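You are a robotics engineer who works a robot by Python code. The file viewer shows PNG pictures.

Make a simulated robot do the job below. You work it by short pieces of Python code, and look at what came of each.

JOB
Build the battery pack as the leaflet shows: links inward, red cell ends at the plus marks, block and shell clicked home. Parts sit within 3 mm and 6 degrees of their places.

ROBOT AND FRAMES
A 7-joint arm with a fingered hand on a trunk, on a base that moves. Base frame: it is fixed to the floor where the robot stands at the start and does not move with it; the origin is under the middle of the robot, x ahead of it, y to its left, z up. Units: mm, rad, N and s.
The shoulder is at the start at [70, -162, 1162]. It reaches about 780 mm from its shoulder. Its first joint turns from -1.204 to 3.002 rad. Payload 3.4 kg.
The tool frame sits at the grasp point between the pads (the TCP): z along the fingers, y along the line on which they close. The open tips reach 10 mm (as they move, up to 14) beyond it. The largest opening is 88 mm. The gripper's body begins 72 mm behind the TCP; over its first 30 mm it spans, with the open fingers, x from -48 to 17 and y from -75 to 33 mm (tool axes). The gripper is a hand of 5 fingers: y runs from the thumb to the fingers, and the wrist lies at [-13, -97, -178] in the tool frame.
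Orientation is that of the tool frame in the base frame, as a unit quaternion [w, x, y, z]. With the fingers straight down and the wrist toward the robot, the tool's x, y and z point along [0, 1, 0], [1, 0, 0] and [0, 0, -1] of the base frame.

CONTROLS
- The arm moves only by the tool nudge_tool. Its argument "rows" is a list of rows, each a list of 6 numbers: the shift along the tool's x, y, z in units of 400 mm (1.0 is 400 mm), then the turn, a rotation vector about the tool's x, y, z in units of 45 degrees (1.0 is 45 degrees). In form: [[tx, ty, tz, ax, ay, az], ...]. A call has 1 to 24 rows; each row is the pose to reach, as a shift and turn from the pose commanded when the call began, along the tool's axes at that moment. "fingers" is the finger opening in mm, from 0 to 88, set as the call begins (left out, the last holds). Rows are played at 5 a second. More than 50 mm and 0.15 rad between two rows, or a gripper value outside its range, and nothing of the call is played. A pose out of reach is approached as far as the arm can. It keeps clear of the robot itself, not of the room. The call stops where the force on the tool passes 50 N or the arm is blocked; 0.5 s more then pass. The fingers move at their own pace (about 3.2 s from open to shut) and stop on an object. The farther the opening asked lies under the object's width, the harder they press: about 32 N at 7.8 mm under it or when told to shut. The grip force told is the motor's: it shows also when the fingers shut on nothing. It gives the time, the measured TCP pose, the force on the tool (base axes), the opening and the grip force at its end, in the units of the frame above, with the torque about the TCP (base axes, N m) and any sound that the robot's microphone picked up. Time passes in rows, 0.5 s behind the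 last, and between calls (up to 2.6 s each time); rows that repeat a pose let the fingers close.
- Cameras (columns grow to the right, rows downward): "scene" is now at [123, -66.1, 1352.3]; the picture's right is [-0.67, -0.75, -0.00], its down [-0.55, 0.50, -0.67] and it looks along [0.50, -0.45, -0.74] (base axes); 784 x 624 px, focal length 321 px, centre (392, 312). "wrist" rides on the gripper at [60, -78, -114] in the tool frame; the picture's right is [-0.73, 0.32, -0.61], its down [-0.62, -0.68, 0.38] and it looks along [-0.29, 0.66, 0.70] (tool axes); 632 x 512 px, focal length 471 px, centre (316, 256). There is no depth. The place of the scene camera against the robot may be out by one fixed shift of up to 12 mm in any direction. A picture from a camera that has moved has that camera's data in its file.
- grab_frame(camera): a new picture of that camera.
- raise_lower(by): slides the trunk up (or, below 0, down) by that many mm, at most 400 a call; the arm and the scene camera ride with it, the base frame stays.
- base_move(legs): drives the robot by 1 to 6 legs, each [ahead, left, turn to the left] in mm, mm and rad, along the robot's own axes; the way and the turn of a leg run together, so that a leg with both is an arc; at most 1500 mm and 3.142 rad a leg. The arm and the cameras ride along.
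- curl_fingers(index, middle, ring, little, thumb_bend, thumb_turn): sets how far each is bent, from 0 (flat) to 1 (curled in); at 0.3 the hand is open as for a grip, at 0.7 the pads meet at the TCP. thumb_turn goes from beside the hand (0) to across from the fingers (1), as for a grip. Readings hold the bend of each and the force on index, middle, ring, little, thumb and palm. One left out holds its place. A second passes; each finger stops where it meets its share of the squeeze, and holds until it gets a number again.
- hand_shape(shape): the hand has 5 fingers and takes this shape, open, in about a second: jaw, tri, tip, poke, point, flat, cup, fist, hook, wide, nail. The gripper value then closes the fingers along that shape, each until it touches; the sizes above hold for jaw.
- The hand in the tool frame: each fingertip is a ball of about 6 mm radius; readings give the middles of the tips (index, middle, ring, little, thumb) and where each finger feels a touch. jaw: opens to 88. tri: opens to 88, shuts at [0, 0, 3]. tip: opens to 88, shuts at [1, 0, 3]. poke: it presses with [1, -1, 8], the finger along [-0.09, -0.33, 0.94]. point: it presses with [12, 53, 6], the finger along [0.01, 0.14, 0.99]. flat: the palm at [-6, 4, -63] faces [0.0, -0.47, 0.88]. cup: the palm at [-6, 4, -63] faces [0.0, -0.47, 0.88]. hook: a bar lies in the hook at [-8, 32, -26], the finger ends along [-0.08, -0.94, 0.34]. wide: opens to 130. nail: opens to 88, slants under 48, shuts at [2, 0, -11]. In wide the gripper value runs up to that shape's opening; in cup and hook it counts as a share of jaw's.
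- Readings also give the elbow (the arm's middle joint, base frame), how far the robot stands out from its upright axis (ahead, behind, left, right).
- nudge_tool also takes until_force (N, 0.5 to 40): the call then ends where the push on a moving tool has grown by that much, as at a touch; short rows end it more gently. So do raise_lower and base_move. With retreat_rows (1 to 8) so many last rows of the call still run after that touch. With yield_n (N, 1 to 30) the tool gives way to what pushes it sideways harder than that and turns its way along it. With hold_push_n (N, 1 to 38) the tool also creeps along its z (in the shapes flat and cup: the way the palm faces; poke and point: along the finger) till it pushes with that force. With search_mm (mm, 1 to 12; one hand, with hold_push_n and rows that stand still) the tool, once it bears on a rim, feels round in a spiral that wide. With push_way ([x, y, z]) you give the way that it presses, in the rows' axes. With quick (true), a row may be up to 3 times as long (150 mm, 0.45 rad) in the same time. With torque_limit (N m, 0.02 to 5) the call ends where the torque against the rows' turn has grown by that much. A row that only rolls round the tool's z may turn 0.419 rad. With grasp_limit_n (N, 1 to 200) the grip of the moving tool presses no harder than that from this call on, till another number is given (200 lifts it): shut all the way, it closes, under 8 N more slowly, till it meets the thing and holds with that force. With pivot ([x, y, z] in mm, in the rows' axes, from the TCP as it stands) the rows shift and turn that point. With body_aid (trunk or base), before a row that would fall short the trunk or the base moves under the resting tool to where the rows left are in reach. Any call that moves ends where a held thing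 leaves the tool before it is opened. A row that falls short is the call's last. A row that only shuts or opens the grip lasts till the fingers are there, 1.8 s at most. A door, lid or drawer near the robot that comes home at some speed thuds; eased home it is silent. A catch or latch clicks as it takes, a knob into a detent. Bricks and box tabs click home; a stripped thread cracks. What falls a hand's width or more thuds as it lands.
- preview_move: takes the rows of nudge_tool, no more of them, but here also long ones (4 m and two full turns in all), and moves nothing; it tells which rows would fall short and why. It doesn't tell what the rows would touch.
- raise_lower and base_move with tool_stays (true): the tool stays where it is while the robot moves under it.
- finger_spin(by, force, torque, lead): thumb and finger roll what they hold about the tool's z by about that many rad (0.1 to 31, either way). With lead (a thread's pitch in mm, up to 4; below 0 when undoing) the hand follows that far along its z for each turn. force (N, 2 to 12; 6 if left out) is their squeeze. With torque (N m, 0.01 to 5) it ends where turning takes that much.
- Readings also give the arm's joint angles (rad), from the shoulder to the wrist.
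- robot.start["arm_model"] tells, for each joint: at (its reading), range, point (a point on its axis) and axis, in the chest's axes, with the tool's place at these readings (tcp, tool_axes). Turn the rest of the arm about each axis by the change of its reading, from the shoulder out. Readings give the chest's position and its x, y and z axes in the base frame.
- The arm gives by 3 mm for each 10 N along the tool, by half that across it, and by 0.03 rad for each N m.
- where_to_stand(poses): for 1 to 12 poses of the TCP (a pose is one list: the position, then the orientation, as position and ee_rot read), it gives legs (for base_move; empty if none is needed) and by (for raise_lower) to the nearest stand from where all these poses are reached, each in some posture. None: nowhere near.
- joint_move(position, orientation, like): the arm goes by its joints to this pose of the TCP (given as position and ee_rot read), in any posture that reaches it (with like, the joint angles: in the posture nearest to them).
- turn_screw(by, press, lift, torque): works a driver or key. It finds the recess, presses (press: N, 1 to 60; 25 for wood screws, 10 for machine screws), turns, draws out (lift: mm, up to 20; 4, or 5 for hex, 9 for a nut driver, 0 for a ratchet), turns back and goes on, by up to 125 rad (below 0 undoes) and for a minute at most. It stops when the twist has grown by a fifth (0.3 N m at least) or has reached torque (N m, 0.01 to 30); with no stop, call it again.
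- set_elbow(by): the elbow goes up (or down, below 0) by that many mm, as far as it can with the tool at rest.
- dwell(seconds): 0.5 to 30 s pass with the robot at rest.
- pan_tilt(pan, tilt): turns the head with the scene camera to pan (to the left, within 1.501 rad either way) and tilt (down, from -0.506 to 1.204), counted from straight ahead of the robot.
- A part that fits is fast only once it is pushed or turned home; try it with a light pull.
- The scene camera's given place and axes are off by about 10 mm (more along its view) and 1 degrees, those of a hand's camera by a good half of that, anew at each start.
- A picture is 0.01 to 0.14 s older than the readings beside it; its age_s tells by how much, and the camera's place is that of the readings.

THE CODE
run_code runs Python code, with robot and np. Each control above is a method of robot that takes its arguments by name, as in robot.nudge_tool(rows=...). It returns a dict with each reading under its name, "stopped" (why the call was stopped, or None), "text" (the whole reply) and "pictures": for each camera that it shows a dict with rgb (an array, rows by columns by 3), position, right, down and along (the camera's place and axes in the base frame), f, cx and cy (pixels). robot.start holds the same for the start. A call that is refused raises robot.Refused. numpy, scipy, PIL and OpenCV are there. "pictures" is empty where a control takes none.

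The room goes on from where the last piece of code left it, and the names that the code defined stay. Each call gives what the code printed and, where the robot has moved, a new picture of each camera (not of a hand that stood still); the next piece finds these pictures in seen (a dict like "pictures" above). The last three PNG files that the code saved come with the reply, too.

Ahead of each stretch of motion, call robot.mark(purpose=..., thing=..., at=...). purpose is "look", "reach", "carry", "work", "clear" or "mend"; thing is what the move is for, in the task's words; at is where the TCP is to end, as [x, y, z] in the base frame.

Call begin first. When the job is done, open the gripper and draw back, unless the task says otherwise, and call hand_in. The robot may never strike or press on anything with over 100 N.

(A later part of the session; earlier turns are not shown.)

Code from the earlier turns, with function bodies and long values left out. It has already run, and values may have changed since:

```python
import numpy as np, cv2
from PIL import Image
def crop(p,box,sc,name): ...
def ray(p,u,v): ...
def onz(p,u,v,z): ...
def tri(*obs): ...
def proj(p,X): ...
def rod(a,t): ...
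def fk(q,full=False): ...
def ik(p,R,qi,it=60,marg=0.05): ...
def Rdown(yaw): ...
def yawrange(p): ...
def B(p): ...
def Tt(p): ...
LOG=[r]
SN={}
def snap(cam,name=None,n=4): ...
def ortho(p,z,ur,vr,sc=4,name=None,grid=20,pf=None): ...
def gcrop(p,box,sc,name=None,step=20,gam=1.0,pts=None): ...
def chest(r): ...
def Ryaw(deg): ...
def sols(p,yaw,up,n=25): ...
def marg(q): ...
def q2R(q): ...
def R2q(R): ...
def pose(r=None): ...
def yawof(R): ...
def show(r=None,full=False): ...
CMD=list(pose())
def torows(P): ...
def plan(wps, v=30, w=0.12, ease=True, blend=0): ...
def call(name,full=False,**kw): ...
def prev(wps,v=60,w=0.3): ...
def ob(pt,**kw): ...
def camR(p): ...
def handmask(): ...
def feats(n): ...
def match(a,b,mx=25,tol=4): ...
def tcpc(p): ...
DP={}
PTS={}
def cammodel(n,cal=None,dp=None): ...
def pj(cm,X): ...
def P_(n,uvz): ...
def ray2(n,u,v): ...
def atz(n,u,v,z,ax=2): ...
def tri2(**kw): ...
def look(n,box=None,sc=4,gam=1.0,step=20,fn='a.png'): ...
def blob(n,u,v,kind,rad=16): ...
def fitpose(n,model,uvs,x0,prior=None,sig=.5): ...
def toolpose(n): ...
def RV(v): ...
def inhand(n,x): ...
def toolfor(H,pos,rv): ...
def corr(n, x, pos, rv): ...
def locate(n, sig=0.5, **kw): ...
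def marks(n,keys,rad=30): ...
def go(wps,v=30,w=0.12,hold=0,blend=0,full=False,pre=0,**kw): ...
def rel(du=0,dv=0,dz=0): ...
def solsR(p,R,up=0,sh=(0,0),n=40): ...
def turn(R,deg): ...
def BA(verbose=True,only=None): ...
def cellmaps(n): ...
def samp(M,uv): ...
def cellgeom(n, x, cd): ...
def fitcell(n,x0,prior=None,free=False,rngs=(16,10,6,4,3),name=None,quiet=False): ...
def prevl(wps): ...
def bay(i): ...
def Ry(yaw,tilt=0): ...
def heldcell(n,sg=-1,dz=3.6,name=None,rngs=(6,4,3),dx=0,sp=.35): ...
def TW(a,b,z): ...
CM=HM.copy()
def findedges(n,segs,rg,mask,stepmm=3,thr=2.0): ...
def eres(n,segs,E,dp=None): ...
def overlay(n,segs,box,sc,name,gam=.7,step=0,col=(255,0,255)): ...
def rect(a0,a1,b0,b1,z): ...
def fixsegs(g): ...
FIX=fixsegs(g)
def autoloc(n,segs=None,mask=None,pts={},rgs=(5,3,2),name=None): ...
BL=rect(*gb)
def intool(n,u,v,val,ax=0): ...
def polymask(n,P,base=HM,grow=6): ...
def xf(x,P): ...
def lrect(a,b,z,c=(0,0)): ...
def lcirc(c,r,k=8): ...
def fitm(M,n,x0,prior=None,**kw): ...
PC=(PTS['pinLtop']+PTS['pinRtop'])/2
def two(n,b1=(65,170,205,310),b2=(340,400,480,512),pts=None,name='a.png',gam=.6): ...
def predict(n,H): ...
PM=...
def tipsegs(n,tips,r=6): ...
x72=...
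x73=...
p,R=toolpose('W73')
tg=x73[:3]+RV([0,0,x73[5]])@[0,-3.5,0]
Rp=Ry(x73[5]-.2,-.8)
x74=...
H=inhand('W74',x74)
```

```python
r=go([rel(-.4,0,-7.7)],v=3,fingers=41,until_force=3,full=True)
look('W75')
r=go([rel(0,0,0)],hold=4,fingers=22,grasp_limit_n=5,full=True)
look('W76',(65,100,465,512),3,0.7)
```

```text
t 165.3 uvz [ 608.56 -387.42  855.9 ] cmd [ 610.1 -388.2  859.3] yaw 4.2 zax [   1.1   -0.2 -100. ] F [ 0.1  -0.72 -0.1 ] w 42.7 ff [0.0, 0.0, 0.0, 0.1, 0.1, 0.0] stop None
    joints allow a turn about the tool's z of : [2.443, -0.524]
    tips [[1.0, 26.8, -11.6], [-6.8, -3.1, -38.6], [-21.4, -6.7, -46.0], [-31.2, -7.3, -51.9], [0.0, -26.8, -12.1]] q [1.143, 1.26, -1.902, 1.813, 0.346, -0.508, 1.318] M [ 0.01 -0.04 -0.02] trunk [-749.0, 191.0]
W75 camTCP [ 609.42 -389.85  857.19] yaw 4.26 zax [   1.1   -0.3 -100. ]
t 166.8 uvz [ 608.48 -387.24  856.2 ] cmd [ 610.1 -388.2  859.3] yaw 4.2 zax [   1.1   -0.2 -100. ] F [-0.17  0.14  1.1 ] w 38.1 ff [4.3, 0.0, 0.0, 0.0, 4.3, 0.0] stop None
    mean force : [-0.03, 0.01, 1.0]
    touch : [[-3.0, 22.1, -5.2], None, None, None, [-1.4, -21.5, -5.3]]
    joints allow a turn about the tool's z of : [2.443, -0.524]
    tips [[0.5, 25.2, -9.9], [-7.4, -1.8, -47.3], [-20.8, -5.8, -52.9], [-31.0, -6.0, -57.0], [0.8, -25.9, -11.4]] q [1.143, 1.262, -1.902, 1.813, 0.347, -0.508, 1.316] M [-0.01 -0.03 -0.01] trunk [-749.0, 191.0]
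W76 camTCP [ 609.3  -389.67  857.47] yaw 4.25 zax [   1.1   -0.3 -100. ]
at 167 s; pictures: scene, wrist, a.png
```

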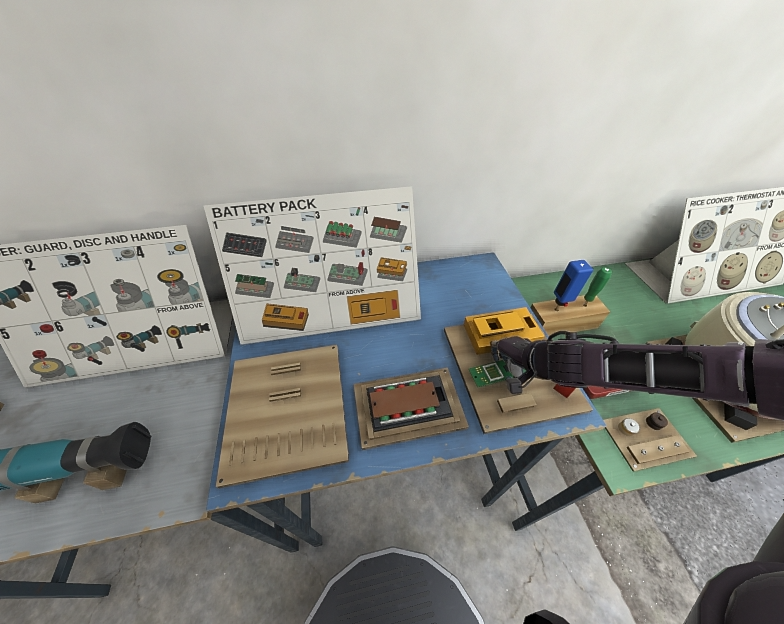

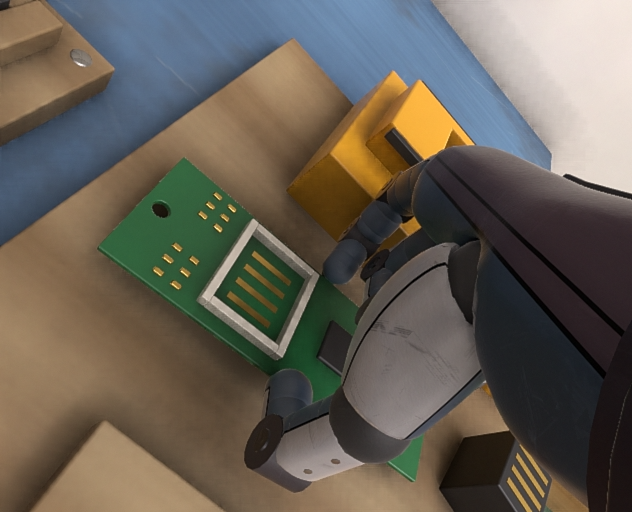

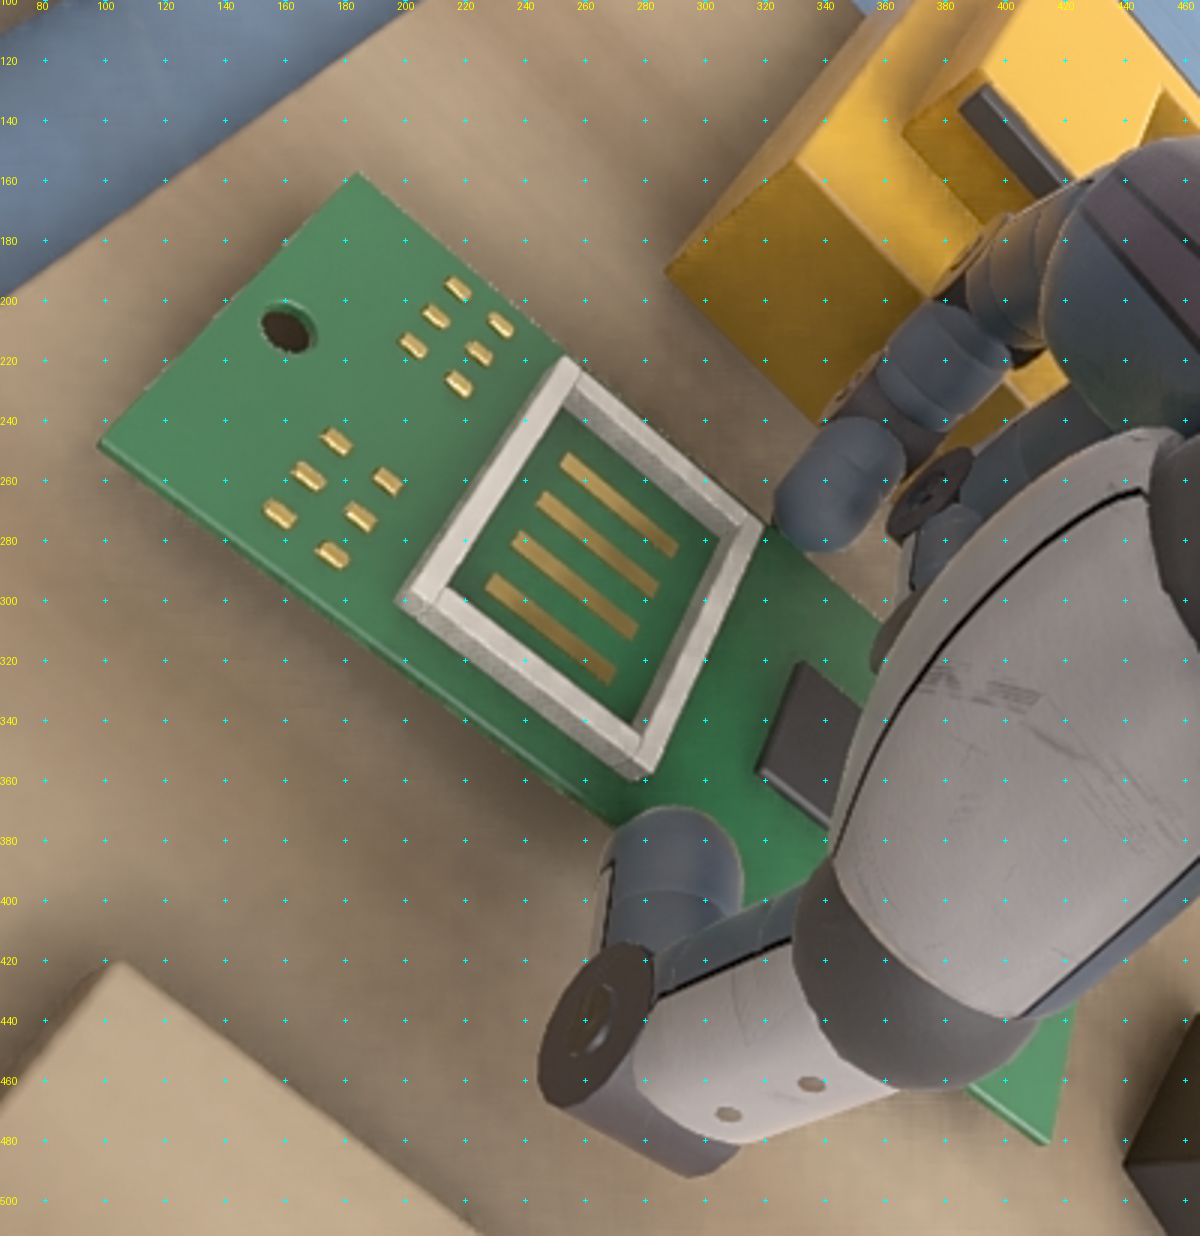

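```python
robot.mark(purpose='carry',thing='green circuit board',at=B([580,-179,875]).tolist())
r=go([rel(0,0,14)],v=5,full=True)
look('W77',(65,100,465,512),3,0.7)
```

```text
t 167.9 uvz [ 608.13 -387.94  871.2 ] cmd [ 610.1 -388.2  873.3] yaw 4.2 zax [   1.1   -0.2 -100. ] F [ 0.56 -0.52  0.5 ] w 37.8 ff [4.1, 0.0, 0.0, 0.0, 4.3, 0.0] stop None
    touch : [[-3.3, 21.6, -4.4], None, None, None, [-2.2, -22.1, -5.4]]
    joints allow a turn about the tool's z of : [2.443, -0.349]
    tips [[0.5, 25.2, -9.9], [-6.9, -1.4, -49.0], [-21.8, -4.5, -53.7], [-30.6, -4.8, -57.9], [0.8, -25.9, -11.4]] q [1.183, 1.286, -1.908, 1.85, 0.401, -0.527, 1.267] M [ 0.01  0.01 -0.01] trunk [-749.0, 191.0]
W77 camTCP [ 609.5  -388.73  871.84] yaw 4.12 zax [   0.9   -0.2 -100. ]
at 168 s; pictures: scene, wrist, a.png
```

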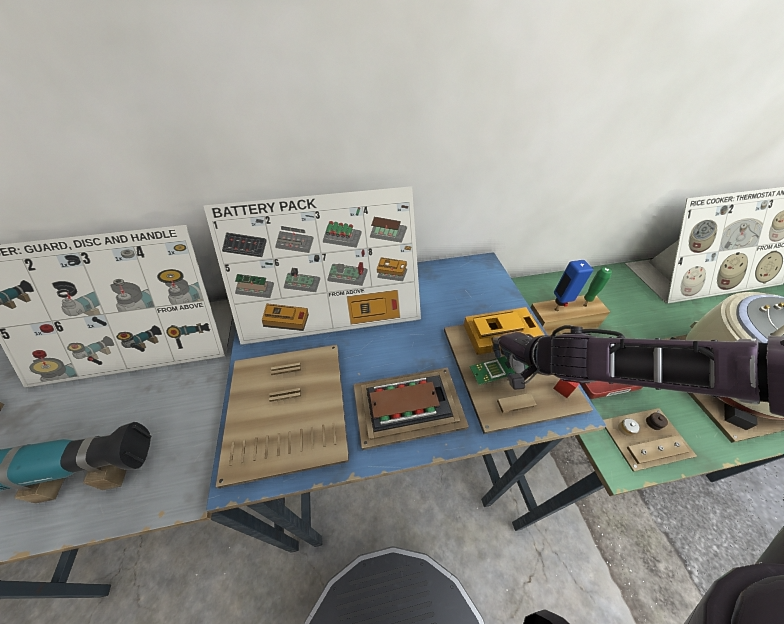

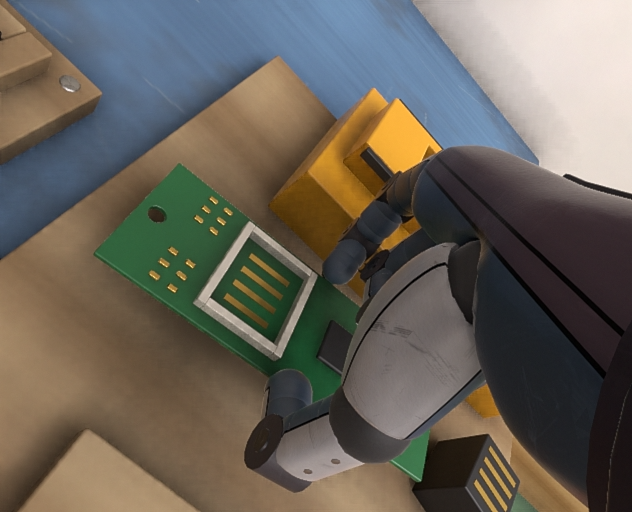

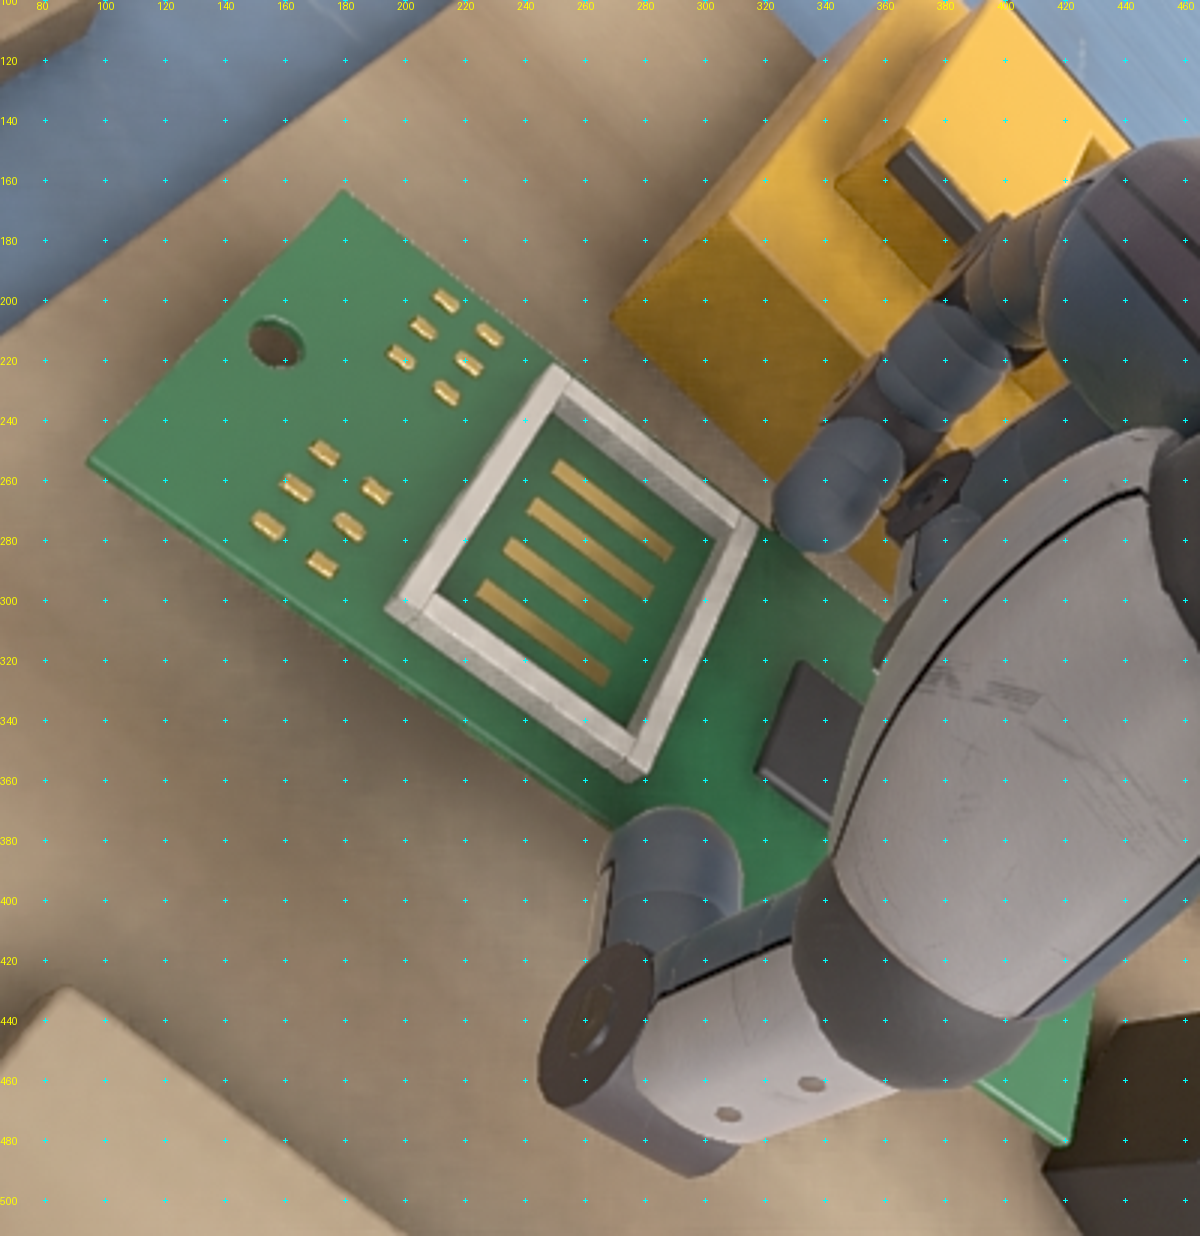

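```python
x77=fitm(PM,'W77',x72+[0,0,14,0,0,0],HL=(157.3,213.2), FL=(179.3,162.3), NL=(94.3,252.7), NR=(421.7,480.7), sFL=(249.3,220.8), sFR=(317.7,275), sNR=(281.7,357))
Hp=inhand('W77',x77);print(Hp[0],[(Hp[0]+Hp[1]@[a,0,0]).round(2) for a in(-21.6,21.6)])
look('W78')
two('W78',(75,145,215,285),pts=[(157.3,213.2),(179.3,162.3),(94.3,252.7),(421.7,480.7)])
```

```text
fit [ 607.45 -385.02  879.17   -2.54    0.33    4.11] sd [0.14 0.06 0.17 0.25 0.37 0.14] res [-0.4  0.3 -0.1  0.3 -0.2 -0.6 -0.1 -0.5  0.3 -0.1  0.6  0.4 -0.1  0.3]
[ 3.83 -1.71 -7.35] [array([  3.84, -23.3 ,  -7.7 ]), array([ 3.83, 19.89, -6.99])]
W78 camTCP [ 609.5  -388.73  871.84] yaw 4.12 zax [   0.9   -0.2 -100. ]
at 168 s; pictures: a.png
```

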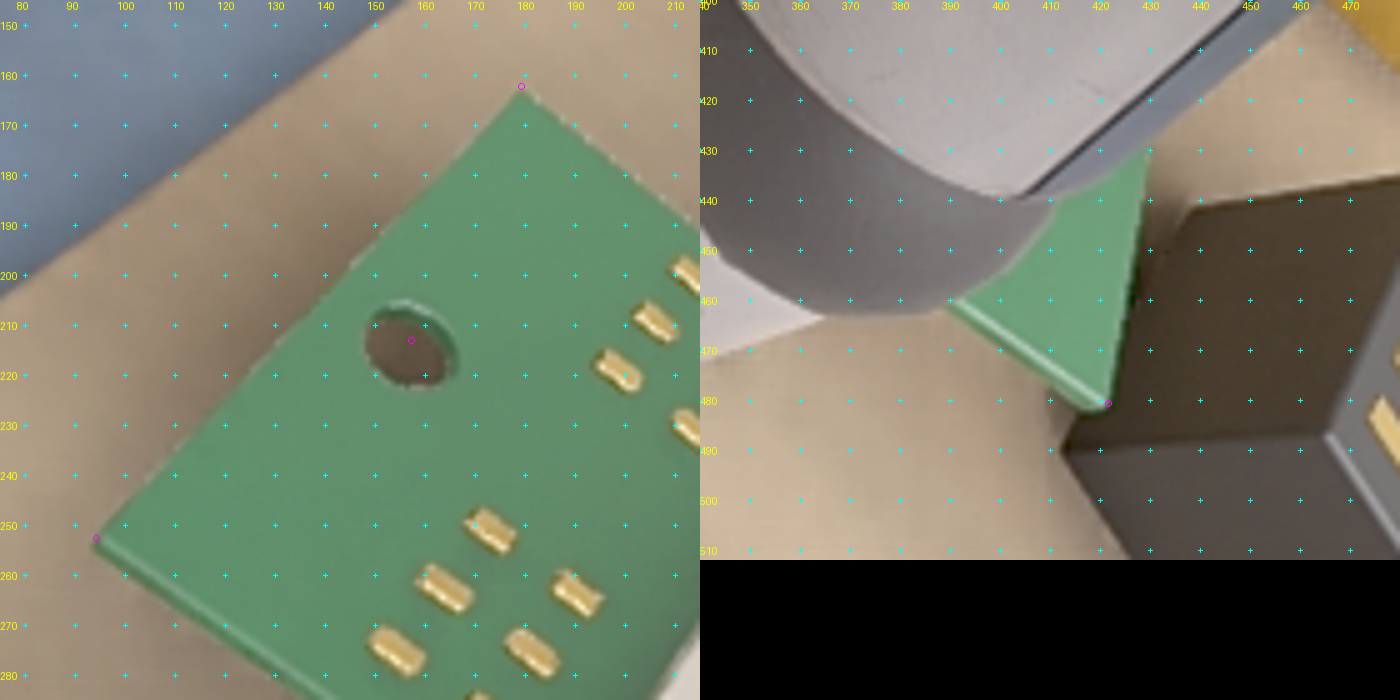

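```python
w=corr('W77',x77,[PC[0],PC[1],896],[0,0,-.5]);print(w[0])
r=go([(rel(0,6,20)[0],CMD[1].copy()),(w[0]+[3,-25,10],w[1]),w],v=20,blend=.8,full=True)
look('W79');two('W79',(75,145,215,285),pts=[(157.3,213.2),(179.3,162.3),(94.3,252.7),(421.7,480.7)])
```

```text
[ 582.25 -178.73  889.98]
t 171.0 uvz [ 581.43 -179.25  888.7 ] cmd [ 582.25 -178.73  889.98] yaw -0.5 zax [  2.3   4.2 -99.9] F [0.52 0.56 0.3 ] w 37.8 ff [4.1, 0.0, 0.0, 0.0, 4.2, 0.1] stop None
    touch : [[-3.1, 22.4, -4.6], None, None, None, [-2.3, -21.8, -4.5]]
    joints allow a turn about the tool's z of : [0.175, -1.222]
    tips [[0.5, 25.2, -9.9], [-6.9, -1.4, -49.0], [-21.8, -4.5, -53.7], [-30.6, -4.8, -57.9], [0.8, -25.9, -11.4]] q [1.096, 0.838, -1.829, 2.187, 0.236, -1.278, 1.721] M [ 0.04 -0.01 -0.01] trunk [-749.0, 191.0]
W79 camTCP [ 581.75 -180.2   890.12] yaw -0.44 zax [  2.4   4.2 -99.9]
at 171 s; pictures: scene, wrist, a.png
```

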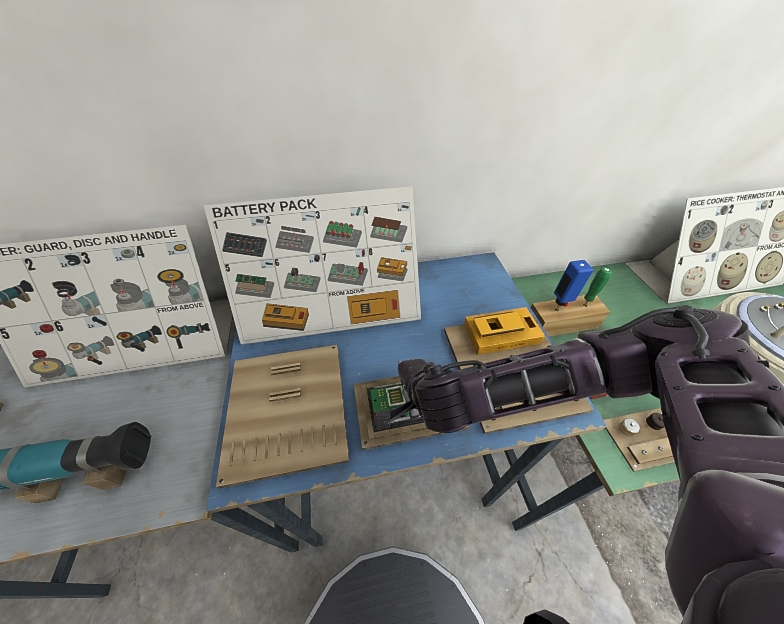

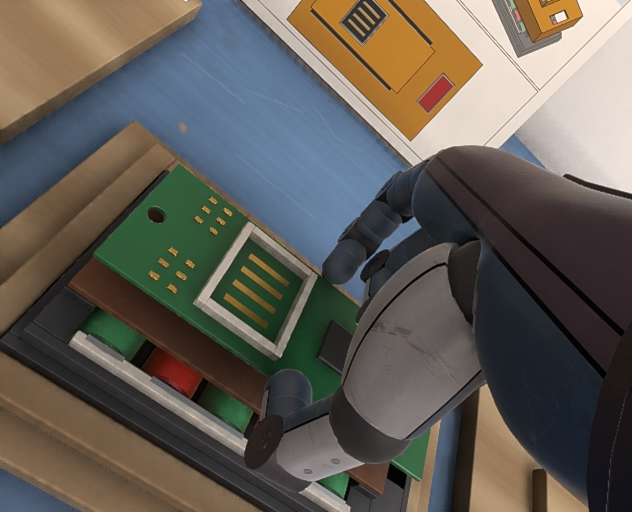

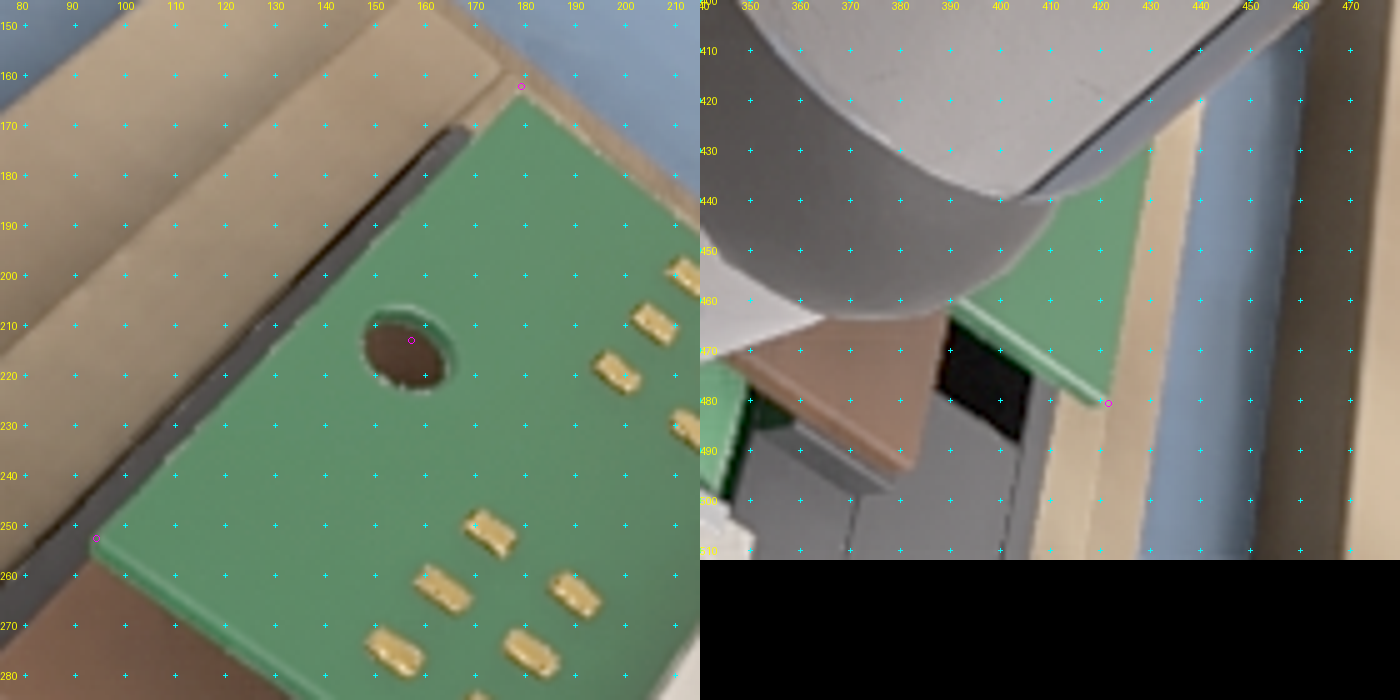

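```python
def handmask(n):
    m=CM.copy()
    cv2.fillPoly(m,[np.array([(235,440),(262,362),(345,380),(318,255),(400,150),(470,135),(632,190),(632,512),(470,512),(490,400),(415,465),(300,500),(240,475)],np.int32)],1)
    return m
import cv2
def pcbloc(n,x0,name=None,**kw):
    DP[n]=np.zeros(6);x=fitm(PM,n,x0,**kw)
    m=polymask(n,xf(x,np.array([[21.6,61.3,0],[-21.6,61.3,0],[-21.6,-61.3,0],[21.6,-61.3,0]])),handmask(n))
    m=polymask(n,np.array([TW(a,b,878.7) for a,b in((25,61),(-25,61),(-25,-61),(25,-61))]),m)
    autoloc(n,FIX+BL,m,name=name)
    x=fitm(PM,n,x,**kw);print('holes',xf(x,np.array([PM['HL'],PM['HR']])),'pins',PTS['pinLtop'],PTS['pinRtop']);return x
x79=pcbloc('W79',np.r_[PC[:2],896,0,0,0],'a.png',HL=(156.8,214.3), FL=(179.2,163.5), NL=(93.8,253.7), NR=(421.2,480.3), sFL=(249.1,221.3), sFR=(317.5,275.2), sNR=(281.4,357.2))
print(atz('W79',383,493,878.7),atz('W79',69,283,878.7))
gcrop(SN['W79'],(50,200,330,380),5,'b.png',10,0.6)
```

```text
fit [ 580.05 -176.75  897.18   -0.21   -0.71   -0.39] sd [0.15 0.06 0.17 0.26 0.37 0.15] res [-0.2  0.2 -0.3  0.   0.2 -0.4  0.1 -0.4  0.1 -0.   0.5  0.5 -0.4  0.3]
loc W79 [-0.13  0.49 -0.93] [ 0.01 -0.    0.06] inl 138 / 153 pts [] TCP [ 581.62 -179.71  889.19]
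fit [ 579.91 -176.26  896.25   -0.19   -0.71   -0.33] sd [0.15 0.06 0.17 0.26 0.37 0.15] res [-0.2  0.2 -0.3  0.   0.2 -0.4  0.1 -0.4  0.1 -0.   0.5  0.5 -0.4  0.3]
holes [[ 580.23 -120.25  896.07]
 [ 579.58 -232.26  896.45]] pins [ 580.37 -119.83  886.84] [ 579.35 -231.61  887.32]
[ 555.64 -237.38  878.7 ] [ 555.81 -113.75  878.7 ]
at 171 s; pictures: a.png, b.png
```

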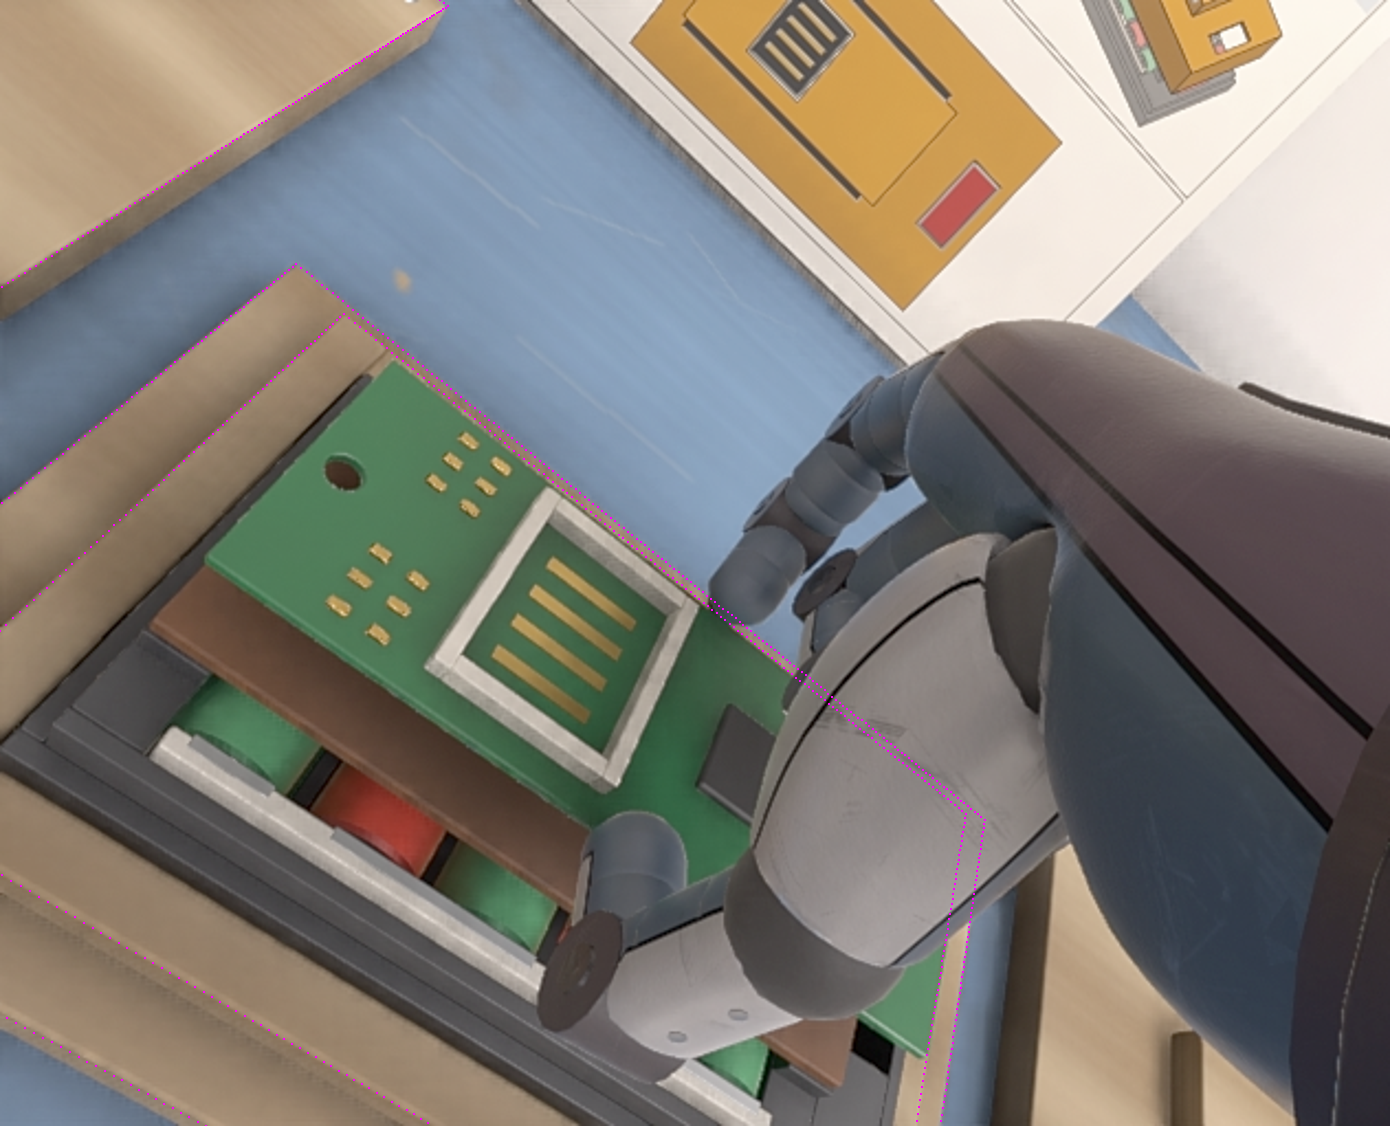

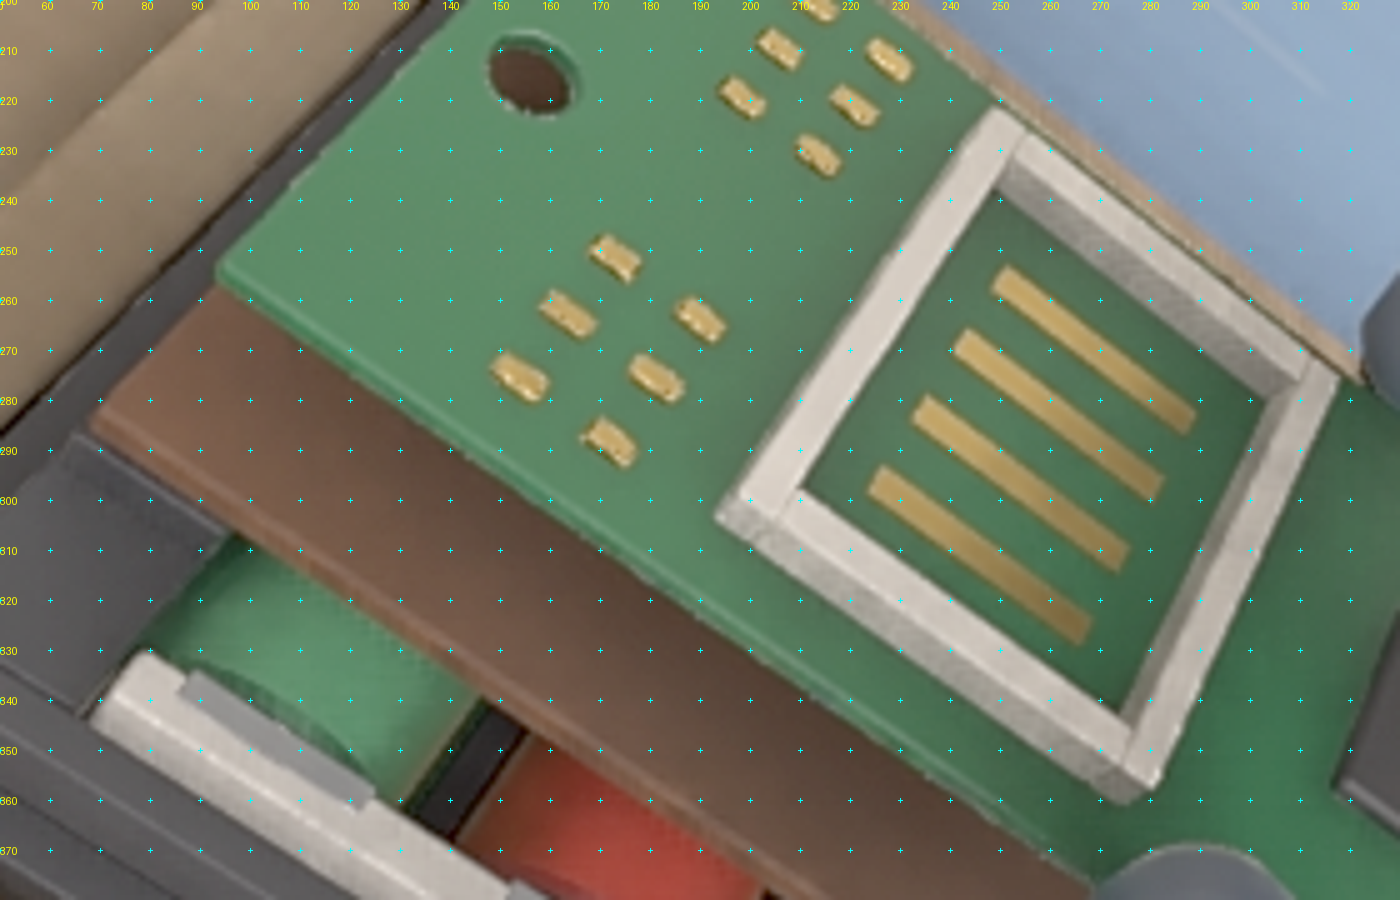

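```python
w=corr('W79',x79,[PC[0]+.1,PC[1],889.5],[0,-.3,-.45])
r=go([w],v=3,until_force=2.5)
look('W80');two('W80',(75,145,215,285),pts=[(156.8,214.3),(179.2,163.5),(93.8,253.7),(421.2,480.3)])
x80=pcbloc('W80',x79,None,HL=(156.8,214.3), FL=(179.2,163.5), NL=(93.8,253.7), NR=(421.2,480.3), sFL=(249.1,221.3), sFR=(317.5,275.2), sNR=(281.4,357.2))
print(P_('W80',PTS['pinLtop']))
```

```text
t 172.2 uvz [ 580.07 -178.65  881.2 ] cmd [ 582.24 -178.17  883.21] yaw -0.5 zax [  1.4   4.6 -99.9] F [0.5  0.11 0.6 ] w 37.8 ff [4.2, 0.0, 0.0, 0.0, 4.2, 0.0] stop None
    touch : [[-2.0, 22.3, -5.1], None, None, None, [-1.8, -22.3, -3.9]]
    joints allow a turn about the tool's z of : [0.175, -1.222]
W80 camTCP [ 581.2  -178.72  881.59] yaw -0.51 zax [  1.4   4.3 -99.9]
fit [ 579.57 -175.27  888.67   -0.16   -0.14   -0.46] sd [0.14 0.06 0.18 0.26 0.37 0.15] res [-0.2  0.2 -0.3  0.   0.2 -0.4  0.1 -0.4  0.1 -0.   0.5  0.5 -0.4  0.3]
loc W80 [ 0.27 -0.78  0.65] [ 0.04 -0.06  0.13] inl 166 / 177 pts [] TCP [ 581.48 -179.5   882.24]
fit [ 579.83 -176.06  889.31   -0.12   -0.2    -0.33] sd [0.14 0.06 0.18 0.26 0.37 0.15] res [-0.2  0.2 -0.3  0.   0.2 -0.4  0.1 -0.4  0.1 -0.   0.5  0.5 -0.4  0.3]
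holes [[ 580.15 -120.05  889.2 ]
 [ 579.5  -232.06  889.44]] pins [ 580.37 -119.83  886.84] [ 579.35 -231.61  887.32]
[153.6 217.4]
at 172 s; pictures: scene, wrist, a.png
```

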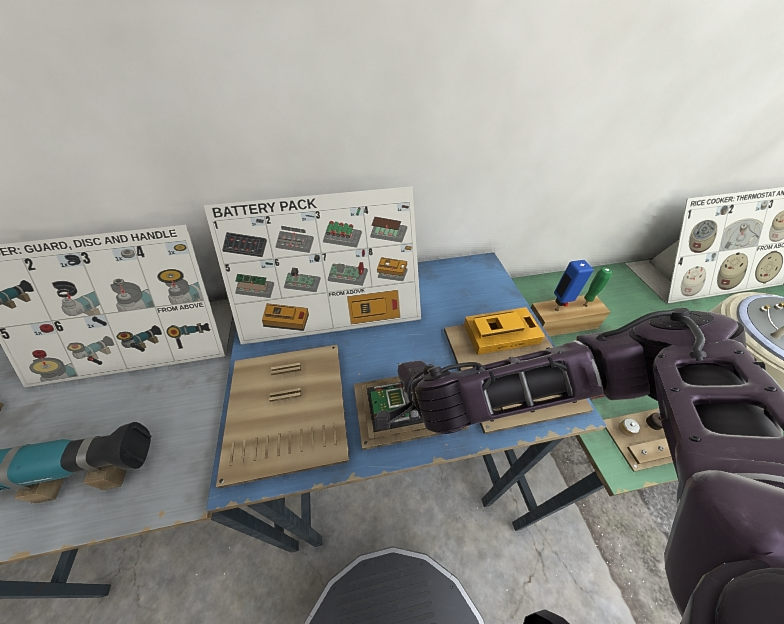

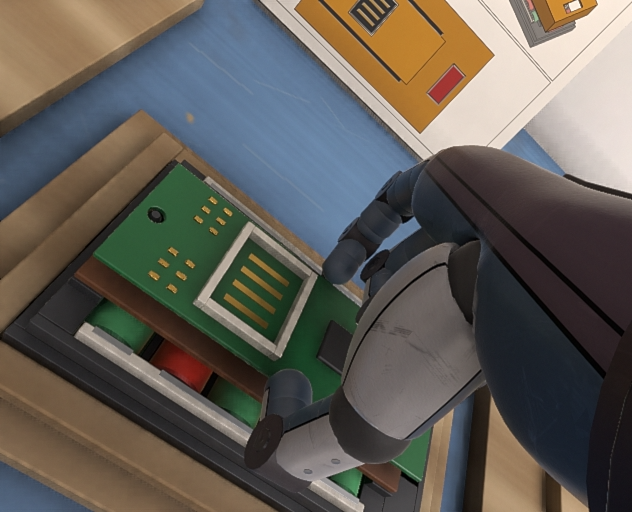

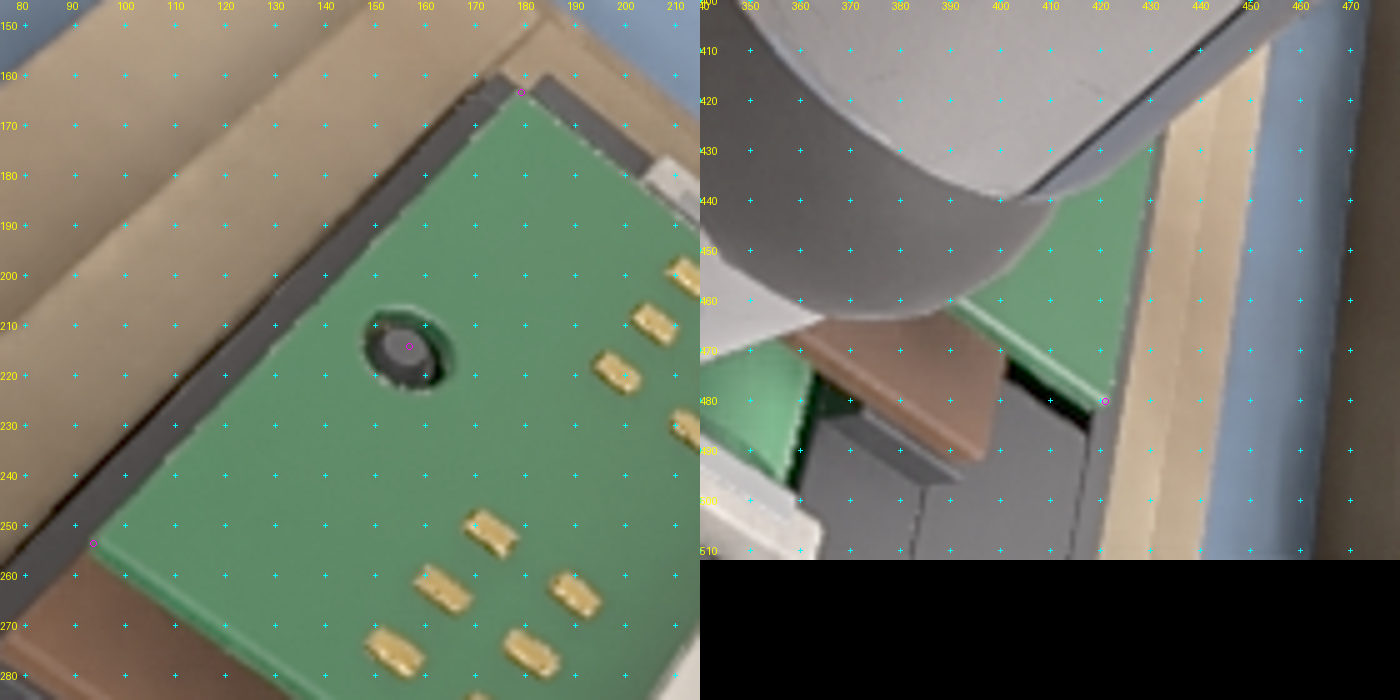

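```python
print(atz('W80',155.8,214.3,887),atz('W80',155.8,214.3,888))
r=go([rel(.6,.25,-1),rel(.6,.25,-9)],v=2.5,until_force=2,full=True)
look('W81');two('W81',(75,145,215,285),pts=[(156.8,214.3),(179.2,163.5),(93.8,253.7),(421.2,480.3)])
```

```text
[ 581.64 -119.72  887.  ] [ 580.91 -119.78  888.  ]
t 174.0 uvz [ 580.6  -177.87  874.9 ] cmd [ 582.84 -177.92  875.1 ] yaw -0.5 zax [  1.4   4.6 -99.9] F [-1.13 -0.17  1.  ] w 38.0 ff [4.9, 0.0, 0.0, 0.1, 4.9, 0.0] stop stopped in row 5: the force on the tool changed by as much as was asked; the commanded pose now lies on the row's line, as far along as the tool got
    touch : [[-2.7, 22.2, -4.5], None, None, None, [-1.6, -21.7, -5.0]]
    joints allow a turn about the tool's z of : [0.175, -1.222]
    stopped in row 5 : the force on the tool changed by as much as was asked; the commanded pose now lies on the row's line, as far along as the tool got
    tips [[0.5, 25.2, -9.9], [-6.9, -1.4, -49.0], [-21.8, -4.5, -53.7], [-30.6, -4.8, -57.9], [0.8, -25.9, -11.4]] q [1.086, 0.82, -1.854, 2.143, 0.216, -1.243, 1.74] M [0.02 0.04 0.01] trunk [-750.0, 190.0]
W81 camTCP [ 581.92 -178.51  874.09] yaw -0.43 zax [  1.5   4.3 -99.9]
at 174 s; pictures: scene, wrist, a.png
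```

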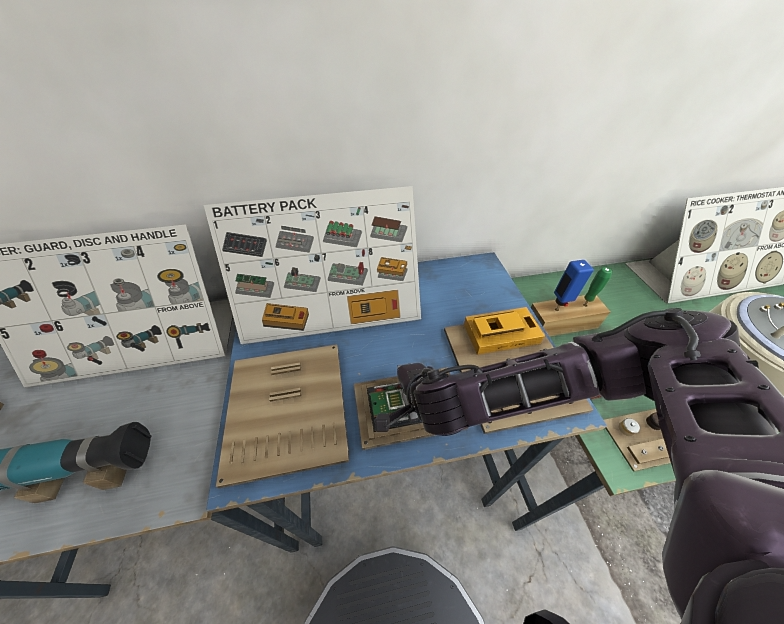

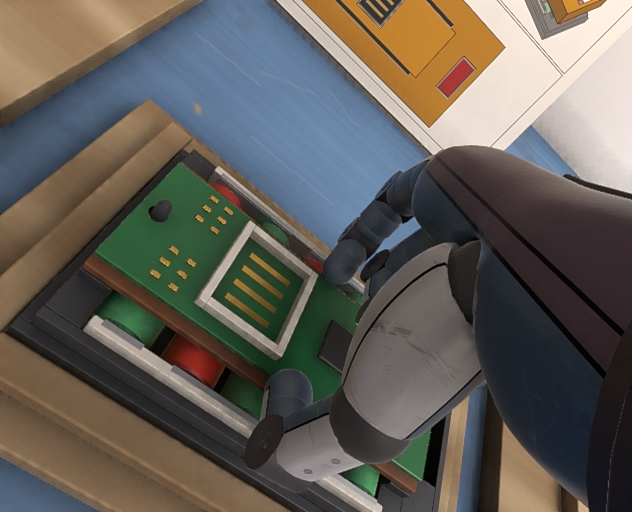

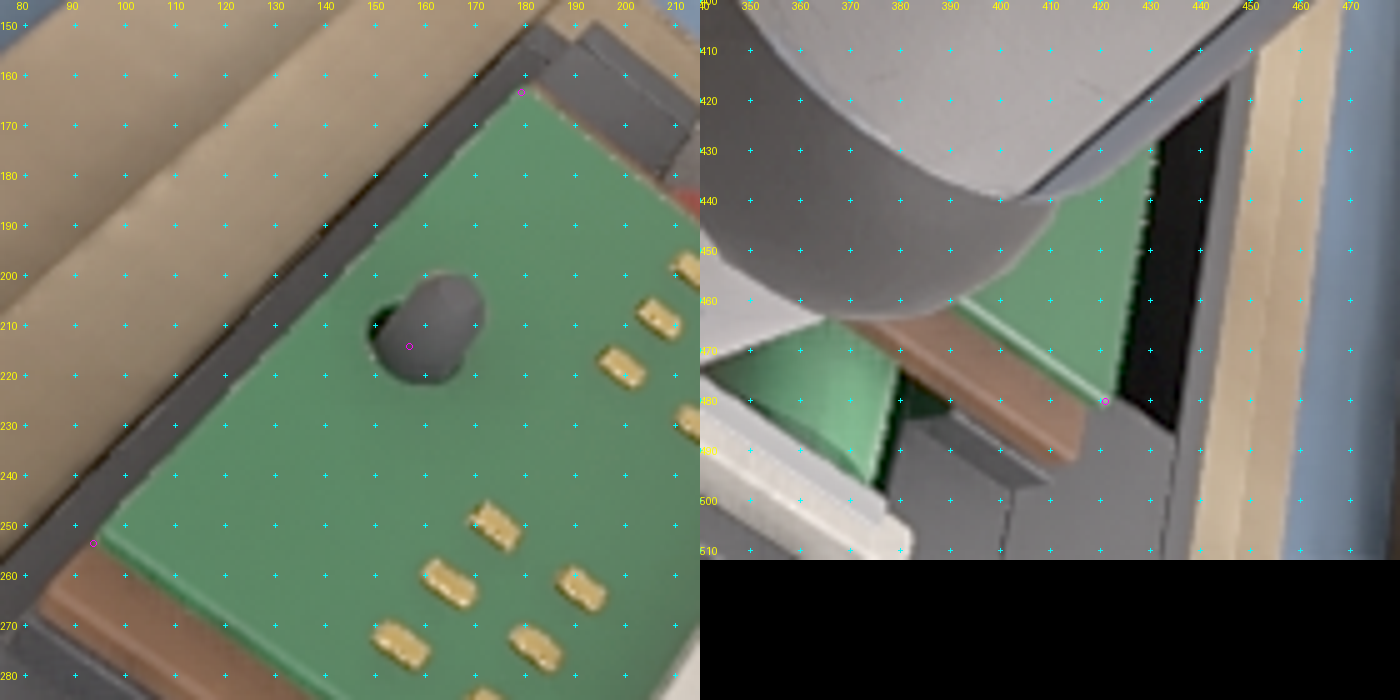

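```python
robot.mark(purpose='clear',thing='green circuit board',at=B([583,-185,915]).tolist())
r=go([rel(-.5,-.3,0)],fingers=47)
look('W82');two('W82',(75,145,215,285),pts=[(156.8,214.3),(179.2,163.5),(93.8,253.7),(421.2,480.3)])
im=Image.new('RGB',(1440,1300))
for i,n in enumerate(['W65','W68','W73','W74']):
    im.paste(gcrop(SN[n],(360,400,540,512) if n!='W65' else (340,380,520,512),4,None,10,0.6),(720*(i%2),650*(i//2)))
im.save('b.png')
```

```text
t 175.2 uvz [ 580.22 -178.25  873.5 ] cmd [ 582.34 -178.22  875.1 ] yaw -0.5 zax [  1.4   4.6 -99.9] F [-0.86 -0.27  0.3 ] w 49.0 ff [0.1, 0.1, 0.1, 0.0, 0.0, 0.0] stop None
    joints allow a turn about the tool's z of : [0.175, -1.222]
W82 camTCP [ 581.74 -178.28  874.79] yaw -0.58 zax [  1.5   4.4 -99.9]
at 175 s; pictures: scene, wrist, a.png, b.png
```

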